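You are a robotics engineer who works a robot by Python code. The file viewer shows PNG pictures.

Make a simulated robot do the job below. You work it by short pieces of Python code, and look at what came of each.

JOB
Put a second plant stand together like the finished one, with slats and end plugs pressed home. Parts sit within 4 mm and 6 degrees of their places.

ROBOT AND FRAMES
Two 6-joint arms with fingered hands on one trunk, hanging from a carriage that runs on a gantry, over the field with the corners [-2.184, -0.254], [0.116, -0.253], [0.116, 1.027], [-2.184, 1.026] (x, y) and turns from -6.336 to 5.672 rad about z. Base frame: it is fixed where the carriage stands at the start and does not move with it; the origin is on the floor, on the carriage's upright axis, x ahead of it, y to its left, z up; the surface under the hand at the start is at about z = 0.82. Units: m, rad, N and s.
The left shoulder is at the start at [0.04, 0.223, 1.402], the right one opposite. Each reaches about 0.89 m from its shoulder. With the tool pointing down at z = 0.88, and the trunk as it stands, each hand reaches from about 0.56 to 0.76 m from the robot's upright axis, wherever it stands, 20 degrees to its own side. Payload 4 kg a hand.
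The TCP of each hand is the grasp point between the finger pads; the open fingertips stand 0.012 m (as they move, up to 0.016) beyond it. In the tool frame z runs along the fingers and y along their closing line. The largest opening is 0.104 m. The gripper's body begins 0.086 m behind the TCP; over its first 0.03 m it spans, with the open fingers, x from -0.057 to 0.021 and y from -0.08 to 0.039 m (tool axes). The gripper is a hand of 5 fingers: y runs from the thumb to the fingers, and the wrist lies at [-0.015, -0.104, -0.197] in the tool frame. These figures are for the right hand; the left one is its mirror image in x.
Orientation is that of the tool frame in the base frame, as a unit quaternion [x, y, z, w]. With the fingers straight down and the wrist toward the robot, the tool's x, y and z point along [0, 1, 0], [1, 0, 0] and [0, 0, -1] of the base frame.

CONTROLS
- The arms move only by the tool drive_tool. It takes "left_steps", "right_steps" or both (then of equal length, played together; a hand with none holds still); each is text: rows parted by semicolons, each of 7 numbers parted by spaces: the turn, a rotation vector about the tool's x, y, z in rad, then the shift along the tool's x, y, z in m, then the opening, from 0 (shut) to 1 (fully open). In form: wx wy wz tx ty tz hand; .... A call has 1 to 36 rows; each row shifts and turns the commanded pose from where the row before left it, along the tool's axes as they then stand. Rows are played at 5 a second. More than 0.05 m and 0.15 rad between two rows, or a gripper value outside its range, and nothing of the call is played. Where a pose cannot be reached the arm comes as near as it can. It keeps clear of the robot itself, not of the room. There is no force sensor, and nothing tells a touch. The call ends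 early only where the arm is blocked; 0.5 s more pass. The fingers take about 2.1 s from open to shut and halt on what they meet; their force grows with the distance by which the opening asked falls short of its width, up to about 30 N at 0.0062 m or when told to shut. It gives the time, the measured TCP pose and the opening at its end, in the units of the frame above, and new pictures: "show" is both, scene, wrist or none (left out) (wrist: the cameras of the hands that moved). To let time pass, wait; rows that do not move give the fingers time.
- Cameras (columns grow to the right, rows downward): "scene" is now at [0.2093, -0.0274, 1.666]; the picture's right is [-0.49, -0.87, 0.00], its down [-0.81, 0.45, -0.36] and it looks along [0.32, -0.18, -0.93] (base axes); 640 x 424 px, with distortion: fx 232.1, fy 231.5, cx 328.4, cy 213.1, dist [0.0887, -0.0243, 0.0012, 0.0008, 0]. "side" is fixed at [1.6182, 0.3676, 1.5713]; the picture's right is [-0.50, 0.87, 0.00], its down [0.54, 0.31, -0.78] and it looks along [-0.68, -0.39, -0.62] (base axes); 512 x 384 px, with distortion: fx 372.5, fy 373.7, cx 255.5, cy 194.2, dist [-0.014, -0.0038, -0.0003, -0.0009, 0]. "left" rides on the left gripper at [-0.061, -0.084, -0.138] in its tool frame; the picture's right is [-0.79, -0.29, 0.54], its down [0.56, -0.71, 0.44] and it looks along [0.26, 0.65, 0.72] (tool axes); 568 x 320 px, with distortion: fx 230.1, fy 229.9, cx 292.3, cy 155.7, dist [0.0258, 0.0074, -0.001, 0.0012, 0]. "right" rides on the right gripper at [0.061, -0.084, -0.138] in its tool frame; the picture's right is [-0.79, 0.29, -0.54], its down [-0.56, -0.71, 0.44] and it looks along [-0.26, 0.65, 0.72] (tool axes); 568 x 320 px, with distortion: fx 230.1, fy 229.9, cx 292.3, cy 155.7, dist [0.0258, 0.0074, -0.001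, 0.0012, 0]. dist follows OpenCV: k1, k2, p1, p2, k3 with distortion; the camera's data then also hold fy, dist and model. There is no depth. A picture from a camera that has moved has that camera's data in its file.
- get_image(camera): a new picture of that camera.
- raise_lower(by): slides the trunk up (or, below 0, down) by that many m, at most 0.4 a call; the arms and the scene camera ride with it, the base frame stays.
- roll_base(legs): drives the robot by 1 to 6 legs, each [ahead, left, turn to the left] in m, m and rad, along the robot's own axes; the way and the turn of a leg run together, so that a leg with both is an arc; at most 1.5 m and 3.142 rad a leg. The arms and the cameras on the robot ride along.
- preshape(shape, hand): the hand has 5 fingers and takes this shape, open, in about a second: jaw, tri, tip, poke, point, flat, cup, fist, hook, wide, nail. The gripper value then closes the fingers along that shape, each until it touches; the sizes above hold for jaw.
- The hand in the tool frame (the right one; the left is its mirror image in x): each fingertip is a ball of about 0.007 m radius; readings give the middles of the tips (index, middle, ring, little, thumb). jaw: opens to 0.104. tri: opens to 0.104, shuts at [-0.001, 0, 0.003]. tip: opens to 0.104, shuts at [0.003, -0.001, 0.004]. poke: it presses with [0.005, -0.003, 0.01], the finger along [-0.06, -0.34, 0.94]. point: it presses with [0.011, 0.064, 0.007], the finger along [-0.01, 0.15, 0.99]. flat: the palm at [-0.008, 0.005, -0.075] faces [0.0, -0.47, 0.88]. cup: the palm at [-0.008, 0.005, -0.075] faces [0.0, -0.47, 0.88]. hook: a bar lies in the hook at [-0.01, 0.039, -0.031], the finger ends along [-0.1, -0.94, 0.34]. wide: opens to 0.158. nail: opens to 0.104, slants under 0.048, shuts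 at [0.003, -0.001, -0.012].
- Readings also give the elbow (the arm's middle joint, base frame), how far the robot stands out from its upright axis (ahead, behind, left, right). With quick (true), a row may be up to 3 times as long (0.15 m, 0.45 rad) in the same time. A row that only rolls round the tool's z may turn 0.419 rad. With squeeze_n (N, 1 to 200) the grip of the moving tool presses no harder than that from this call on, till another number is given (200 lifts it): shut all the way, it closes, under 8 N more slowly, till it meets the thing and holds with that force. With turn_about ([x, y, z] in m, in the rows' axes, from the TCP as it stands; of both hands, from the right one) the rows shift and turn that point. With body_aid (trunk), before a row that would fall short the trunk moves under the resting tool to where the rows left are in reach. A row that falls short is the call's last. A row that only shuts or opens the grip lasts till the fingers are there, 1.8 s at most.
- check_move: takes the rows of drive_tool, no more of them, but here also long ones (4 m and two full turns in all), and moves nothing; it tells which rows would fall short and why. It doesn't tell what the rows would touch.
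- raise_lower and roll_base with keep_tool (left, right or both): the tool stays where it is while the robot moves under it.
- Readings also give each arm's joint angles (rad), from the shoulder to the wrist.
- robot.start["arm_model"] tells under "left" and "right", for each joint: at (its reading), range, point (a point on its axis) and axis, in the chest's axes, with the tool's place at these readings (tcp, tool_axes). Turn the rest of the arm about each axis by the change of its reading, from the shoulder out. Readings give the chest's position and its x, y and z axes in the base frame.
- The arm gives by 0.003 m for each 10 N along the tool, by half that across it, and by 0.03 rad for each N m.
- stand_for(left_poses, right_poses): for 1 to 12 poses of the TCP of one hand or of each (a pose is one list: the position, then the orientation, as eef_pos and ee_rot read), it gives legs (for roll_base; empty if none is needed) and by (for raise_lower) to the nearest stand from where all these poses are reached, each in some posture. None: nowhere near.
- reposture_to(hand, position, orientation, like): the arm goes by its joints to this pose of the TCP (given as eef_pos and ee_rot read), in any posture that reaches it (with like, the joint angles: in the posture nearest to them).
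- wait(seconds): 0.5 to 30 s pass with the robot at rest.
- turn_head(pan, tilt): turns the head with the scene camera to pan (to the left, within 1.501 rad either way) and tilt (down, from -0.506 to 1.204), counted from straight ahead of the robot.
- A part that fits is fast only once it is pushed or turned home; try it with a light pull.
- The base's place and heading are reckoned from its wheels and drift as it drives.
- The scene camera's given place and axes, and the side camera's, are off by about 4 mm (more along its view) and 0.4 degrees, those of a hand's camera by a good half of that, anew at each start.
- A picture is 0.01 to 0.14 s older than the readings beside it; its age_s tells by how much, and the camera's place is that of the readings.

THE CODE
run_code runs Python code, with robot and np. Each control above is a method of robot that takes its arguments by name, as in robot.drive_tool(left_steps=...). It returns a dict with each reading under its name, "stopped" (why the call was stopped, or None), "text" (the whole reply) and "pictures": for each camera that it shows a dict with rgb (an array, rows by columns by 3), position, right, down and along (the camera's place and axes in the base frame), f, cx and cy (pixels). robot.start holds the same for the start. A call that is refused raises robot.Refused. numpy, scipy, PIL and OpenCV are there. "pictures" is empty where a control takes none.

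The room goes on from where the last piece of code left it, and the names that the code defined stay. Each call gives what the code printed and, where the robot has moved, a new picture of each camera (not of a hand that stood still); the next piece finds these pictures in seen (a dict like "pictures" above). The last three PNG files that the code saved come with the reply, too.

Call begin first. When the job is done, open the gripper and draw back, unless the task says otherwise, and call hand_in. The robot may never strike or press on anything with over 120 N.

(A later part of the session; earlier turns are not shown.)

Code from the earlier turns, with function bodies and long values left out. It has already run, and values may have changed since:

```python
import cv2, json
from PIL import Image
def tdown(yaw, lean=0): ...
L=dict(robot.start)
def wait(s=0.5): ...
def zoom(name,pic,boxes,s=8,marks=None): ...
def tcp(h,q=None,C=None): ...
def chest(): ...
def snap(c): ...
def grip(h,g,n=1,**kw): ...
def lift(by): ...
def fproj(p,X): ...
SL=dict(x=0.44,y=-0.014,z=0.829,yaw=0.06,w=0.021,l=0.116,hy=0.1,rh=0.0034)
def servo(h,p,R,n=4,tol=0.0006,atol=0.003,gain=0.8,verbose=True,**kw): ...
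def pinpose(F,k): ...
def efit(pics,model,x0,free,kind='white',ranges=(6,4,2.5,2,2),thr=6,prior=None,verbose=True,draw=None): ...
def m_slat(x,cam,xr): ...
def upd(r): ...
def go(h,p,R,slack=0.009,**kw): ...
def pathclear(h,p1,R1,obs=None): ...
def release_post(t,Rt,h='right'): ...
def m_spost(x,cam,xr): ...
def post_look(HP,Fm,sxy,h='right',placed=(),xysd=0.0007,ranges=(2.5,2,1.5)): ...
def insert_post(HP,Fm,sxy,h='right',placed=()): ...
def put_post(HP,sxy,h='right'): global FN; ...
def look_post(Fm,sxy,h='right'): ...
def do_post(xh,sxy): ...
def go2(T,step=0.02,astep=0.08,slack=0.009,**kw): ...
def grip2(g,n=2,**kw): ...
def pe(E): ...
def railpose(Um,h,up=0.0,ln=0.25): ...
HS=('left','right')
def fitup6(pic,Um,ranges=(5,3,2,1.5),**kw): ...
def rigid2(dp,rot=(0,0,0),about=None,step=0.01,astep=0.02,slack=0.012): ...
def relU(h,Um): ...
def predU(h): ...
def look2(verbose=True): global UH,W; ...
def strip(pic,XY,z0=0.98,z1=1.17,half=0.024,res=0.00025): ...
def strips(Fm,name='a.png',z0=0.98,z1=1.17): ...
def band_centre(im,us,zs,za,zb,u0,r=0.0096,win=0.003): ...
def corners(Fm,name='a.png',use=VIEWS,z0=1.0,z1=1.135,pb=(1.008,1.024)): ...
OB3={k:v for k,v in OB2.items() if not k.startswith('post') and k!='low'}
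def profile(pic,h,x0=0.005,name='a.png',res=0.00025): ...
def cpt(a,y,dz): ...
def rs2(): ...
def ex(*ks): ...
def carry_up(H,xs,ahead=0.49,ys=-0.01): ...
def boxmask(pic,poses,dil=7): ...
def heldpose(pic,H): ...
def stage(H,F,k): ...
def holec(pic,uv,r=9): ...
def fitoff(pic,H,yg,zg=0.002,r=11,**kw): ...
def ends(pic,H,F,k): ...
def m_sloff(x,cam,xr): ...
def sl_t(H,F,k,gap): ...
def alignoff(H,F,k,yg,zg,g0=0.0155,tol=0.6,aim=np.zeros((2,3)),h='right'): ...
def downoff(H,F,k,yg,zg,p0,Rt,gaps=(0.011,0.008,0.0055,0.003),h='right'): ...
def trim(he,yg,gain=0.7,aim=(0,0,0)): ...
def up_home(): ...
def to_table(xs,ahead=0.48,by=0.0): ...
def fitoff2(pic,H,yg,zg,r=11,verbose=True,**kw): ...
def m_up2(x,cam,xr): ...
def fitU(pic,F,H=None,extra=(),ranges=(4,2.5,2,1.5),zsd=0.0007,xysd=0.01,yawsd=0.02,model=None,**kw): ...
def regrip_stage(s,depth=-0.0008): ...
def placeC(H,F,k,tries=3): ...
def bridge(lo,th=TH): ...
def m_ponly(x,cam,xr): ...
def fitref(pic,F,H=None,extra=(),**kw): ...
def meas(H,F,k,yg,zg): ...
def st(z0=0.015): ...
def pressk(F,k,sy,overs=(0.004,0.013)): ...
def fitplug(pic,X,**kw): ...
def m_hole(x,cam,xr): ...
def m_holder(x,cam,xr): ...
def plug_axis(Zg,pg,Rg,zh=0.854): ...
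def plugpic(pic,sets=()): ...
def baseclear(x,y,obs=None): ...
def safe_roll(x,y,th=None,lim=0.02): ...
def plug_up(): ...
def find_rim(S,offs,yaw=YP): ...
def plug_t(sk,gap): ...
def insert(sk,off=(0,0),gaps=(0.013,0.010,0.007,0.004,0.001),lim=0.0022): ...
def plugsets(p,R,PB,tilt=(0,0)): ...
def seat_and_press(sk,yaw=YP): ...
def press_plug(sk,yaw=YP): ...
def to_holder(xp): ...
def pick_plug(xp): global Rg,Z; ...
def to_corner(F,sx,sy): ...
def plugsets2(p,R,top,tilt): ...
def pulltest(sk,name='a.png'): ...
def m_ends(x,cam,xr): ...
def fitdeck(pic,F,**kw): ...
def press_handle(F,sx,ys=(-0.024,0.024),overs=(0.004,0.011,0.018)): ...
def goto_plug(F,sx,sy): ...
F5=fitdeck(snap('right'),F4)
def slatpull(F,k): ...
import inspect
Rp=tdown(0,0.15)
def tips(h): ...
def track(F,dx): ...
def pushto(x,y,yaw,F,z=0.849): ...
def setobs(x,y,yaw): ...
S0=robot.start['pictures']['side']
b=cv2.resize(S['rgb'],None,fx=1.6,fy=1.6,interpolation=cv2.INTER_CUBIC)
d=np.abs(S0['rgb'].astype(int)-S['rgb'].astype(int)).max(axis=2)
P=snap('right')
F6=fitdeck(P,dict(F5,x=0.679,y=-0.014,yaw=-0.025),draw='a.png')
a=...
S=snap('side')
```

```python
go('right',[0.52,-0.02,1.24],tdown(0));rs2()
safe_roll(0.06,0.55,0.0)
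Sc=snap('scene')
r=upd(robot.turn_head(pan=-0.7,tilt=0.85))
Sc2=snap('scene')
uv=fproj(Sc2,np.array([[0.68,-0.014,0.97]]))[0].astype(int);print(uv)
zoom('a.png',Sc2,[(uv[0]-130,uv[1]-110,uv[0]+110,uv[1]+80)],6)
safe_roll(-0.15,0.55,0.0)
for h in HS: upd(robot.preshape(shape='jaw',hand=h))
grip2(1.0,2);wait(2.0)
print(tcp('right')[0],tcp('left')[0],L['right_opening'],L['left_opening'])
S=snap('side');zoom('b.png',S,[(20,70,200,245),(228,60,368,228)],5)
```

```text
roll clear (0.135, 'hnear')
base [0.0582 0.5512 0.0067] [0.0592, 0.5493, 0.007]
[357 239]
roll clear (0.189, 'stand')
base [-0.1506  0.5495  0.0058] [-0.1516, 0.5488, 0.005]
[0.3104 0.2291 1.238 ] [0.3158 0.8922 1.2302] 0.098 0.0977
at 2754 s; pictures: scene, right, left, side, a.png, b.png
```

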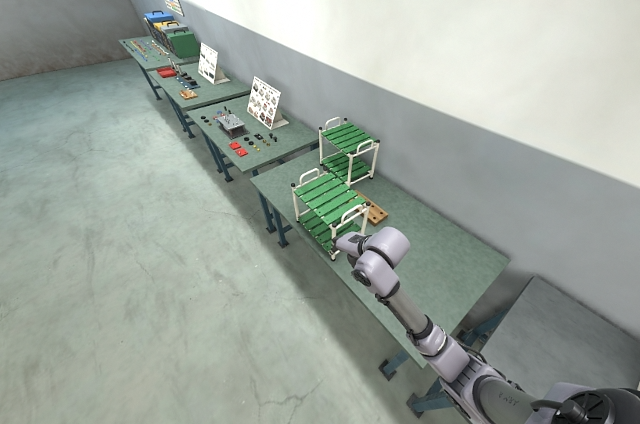

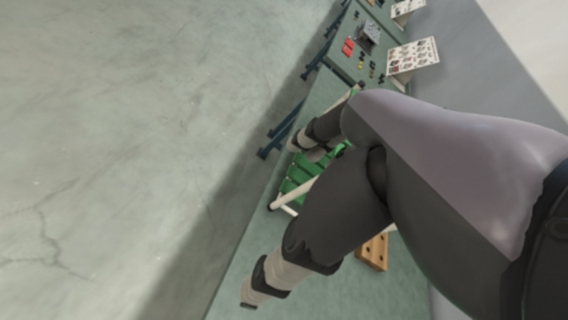

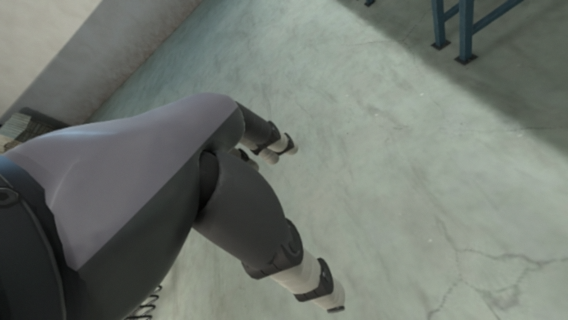

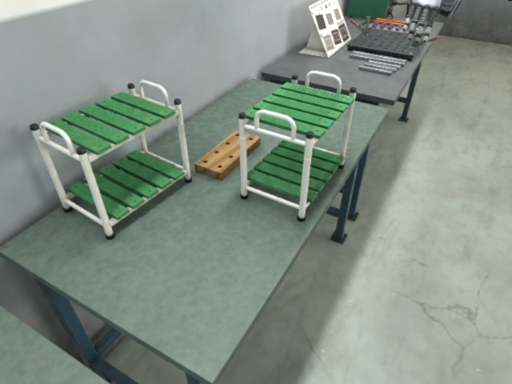

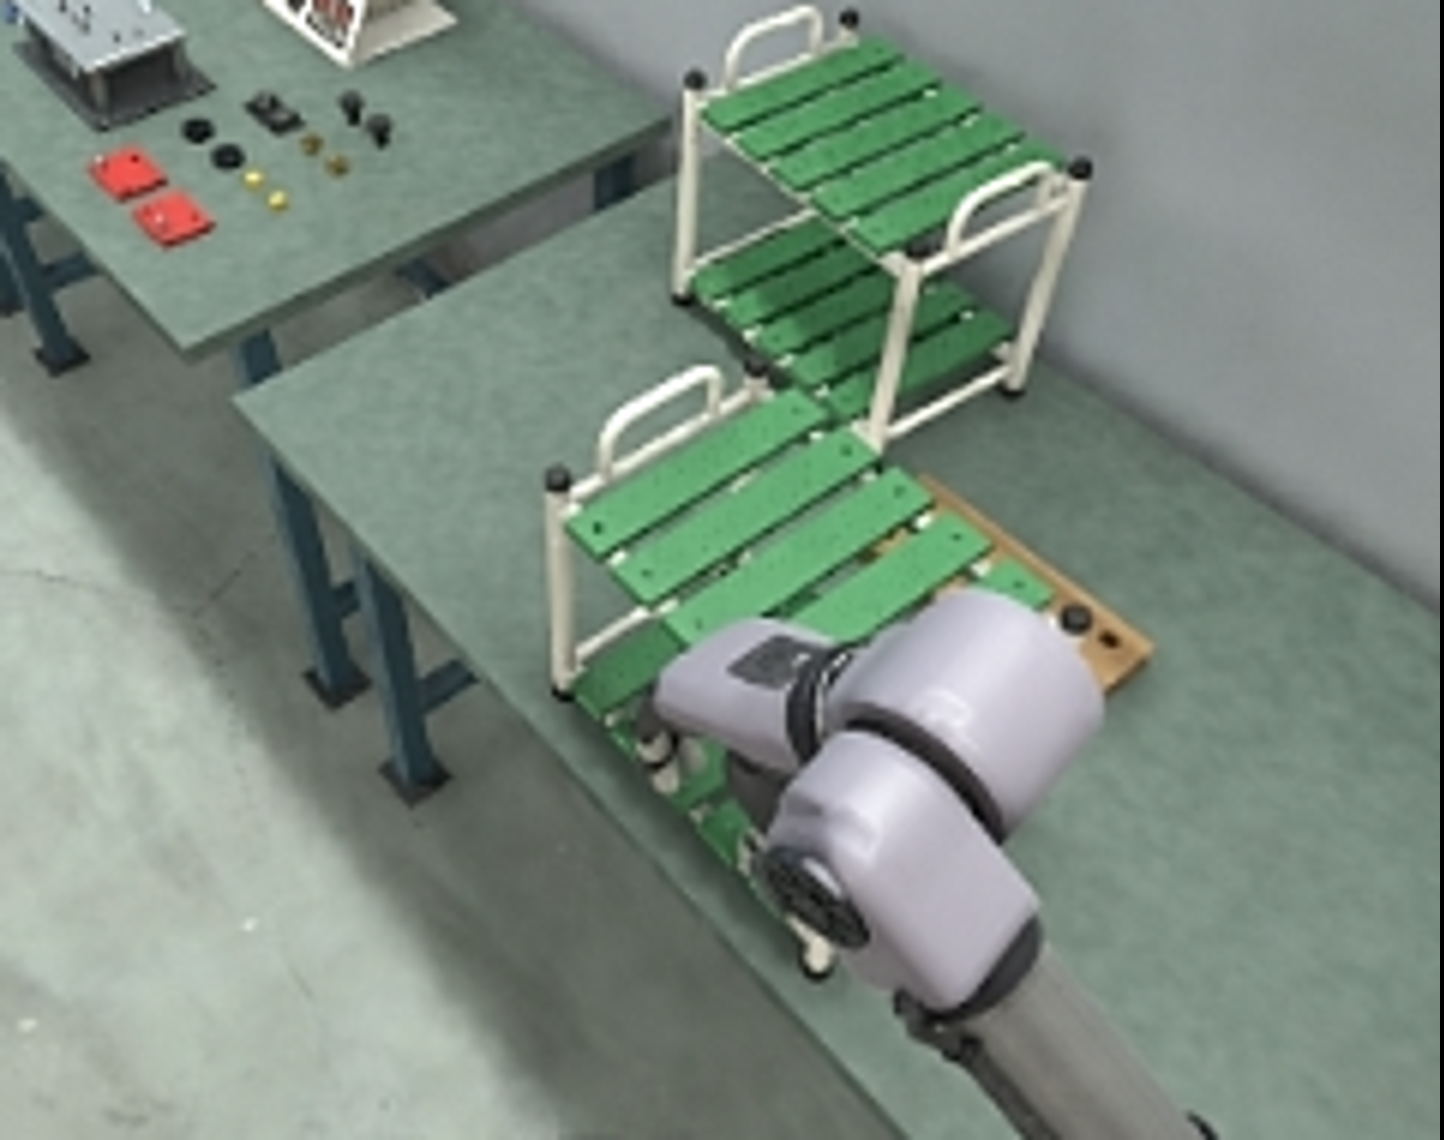

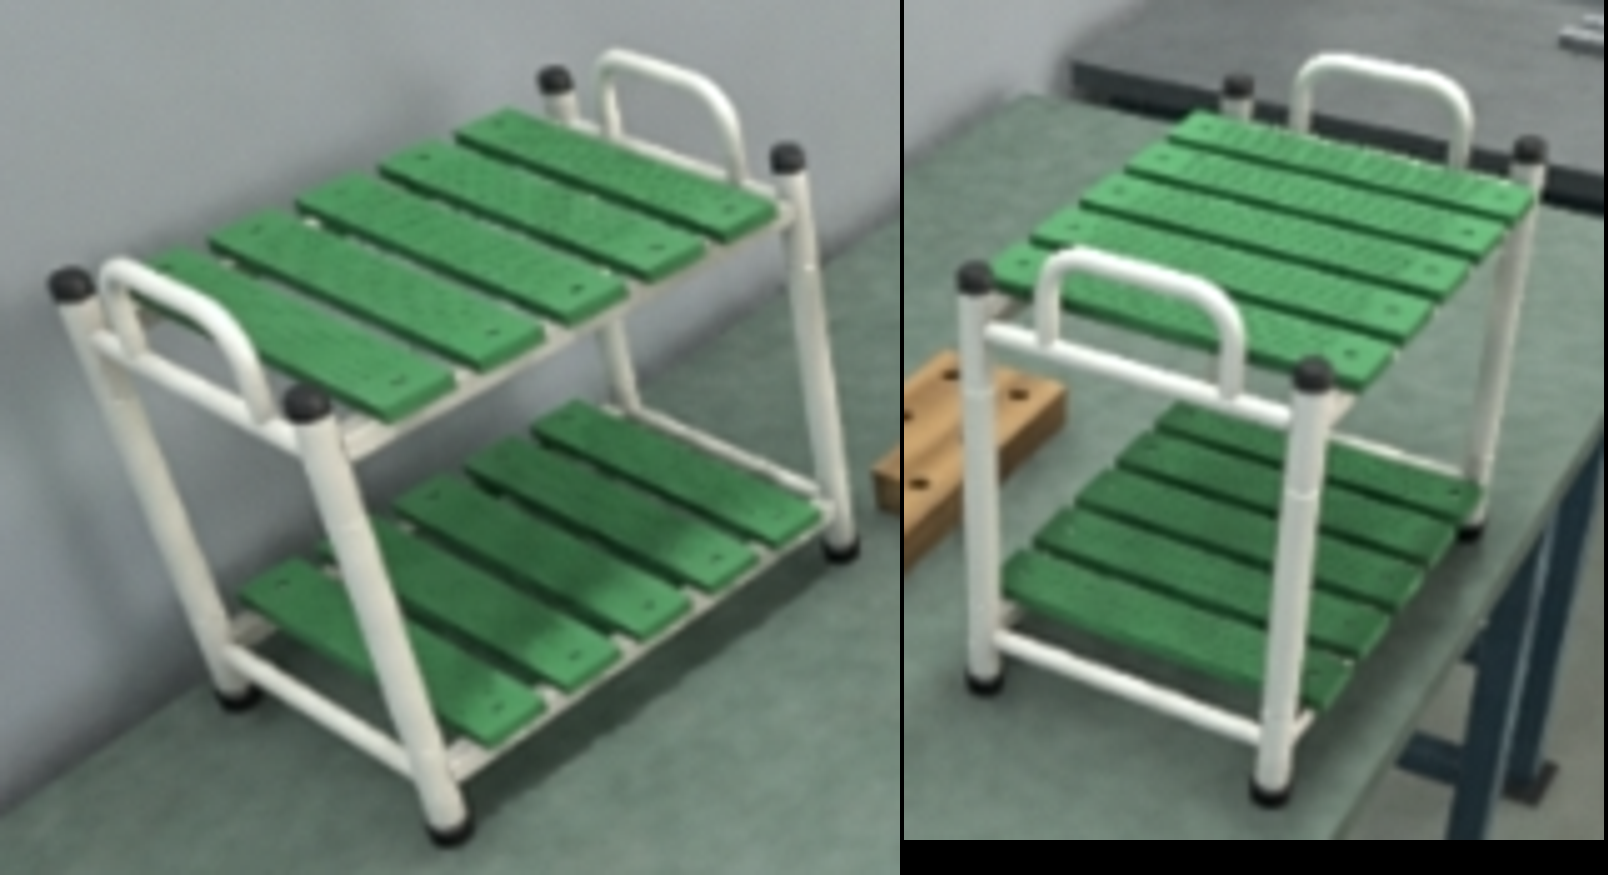

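Request:
hand_in()

```text
Handed in.
```

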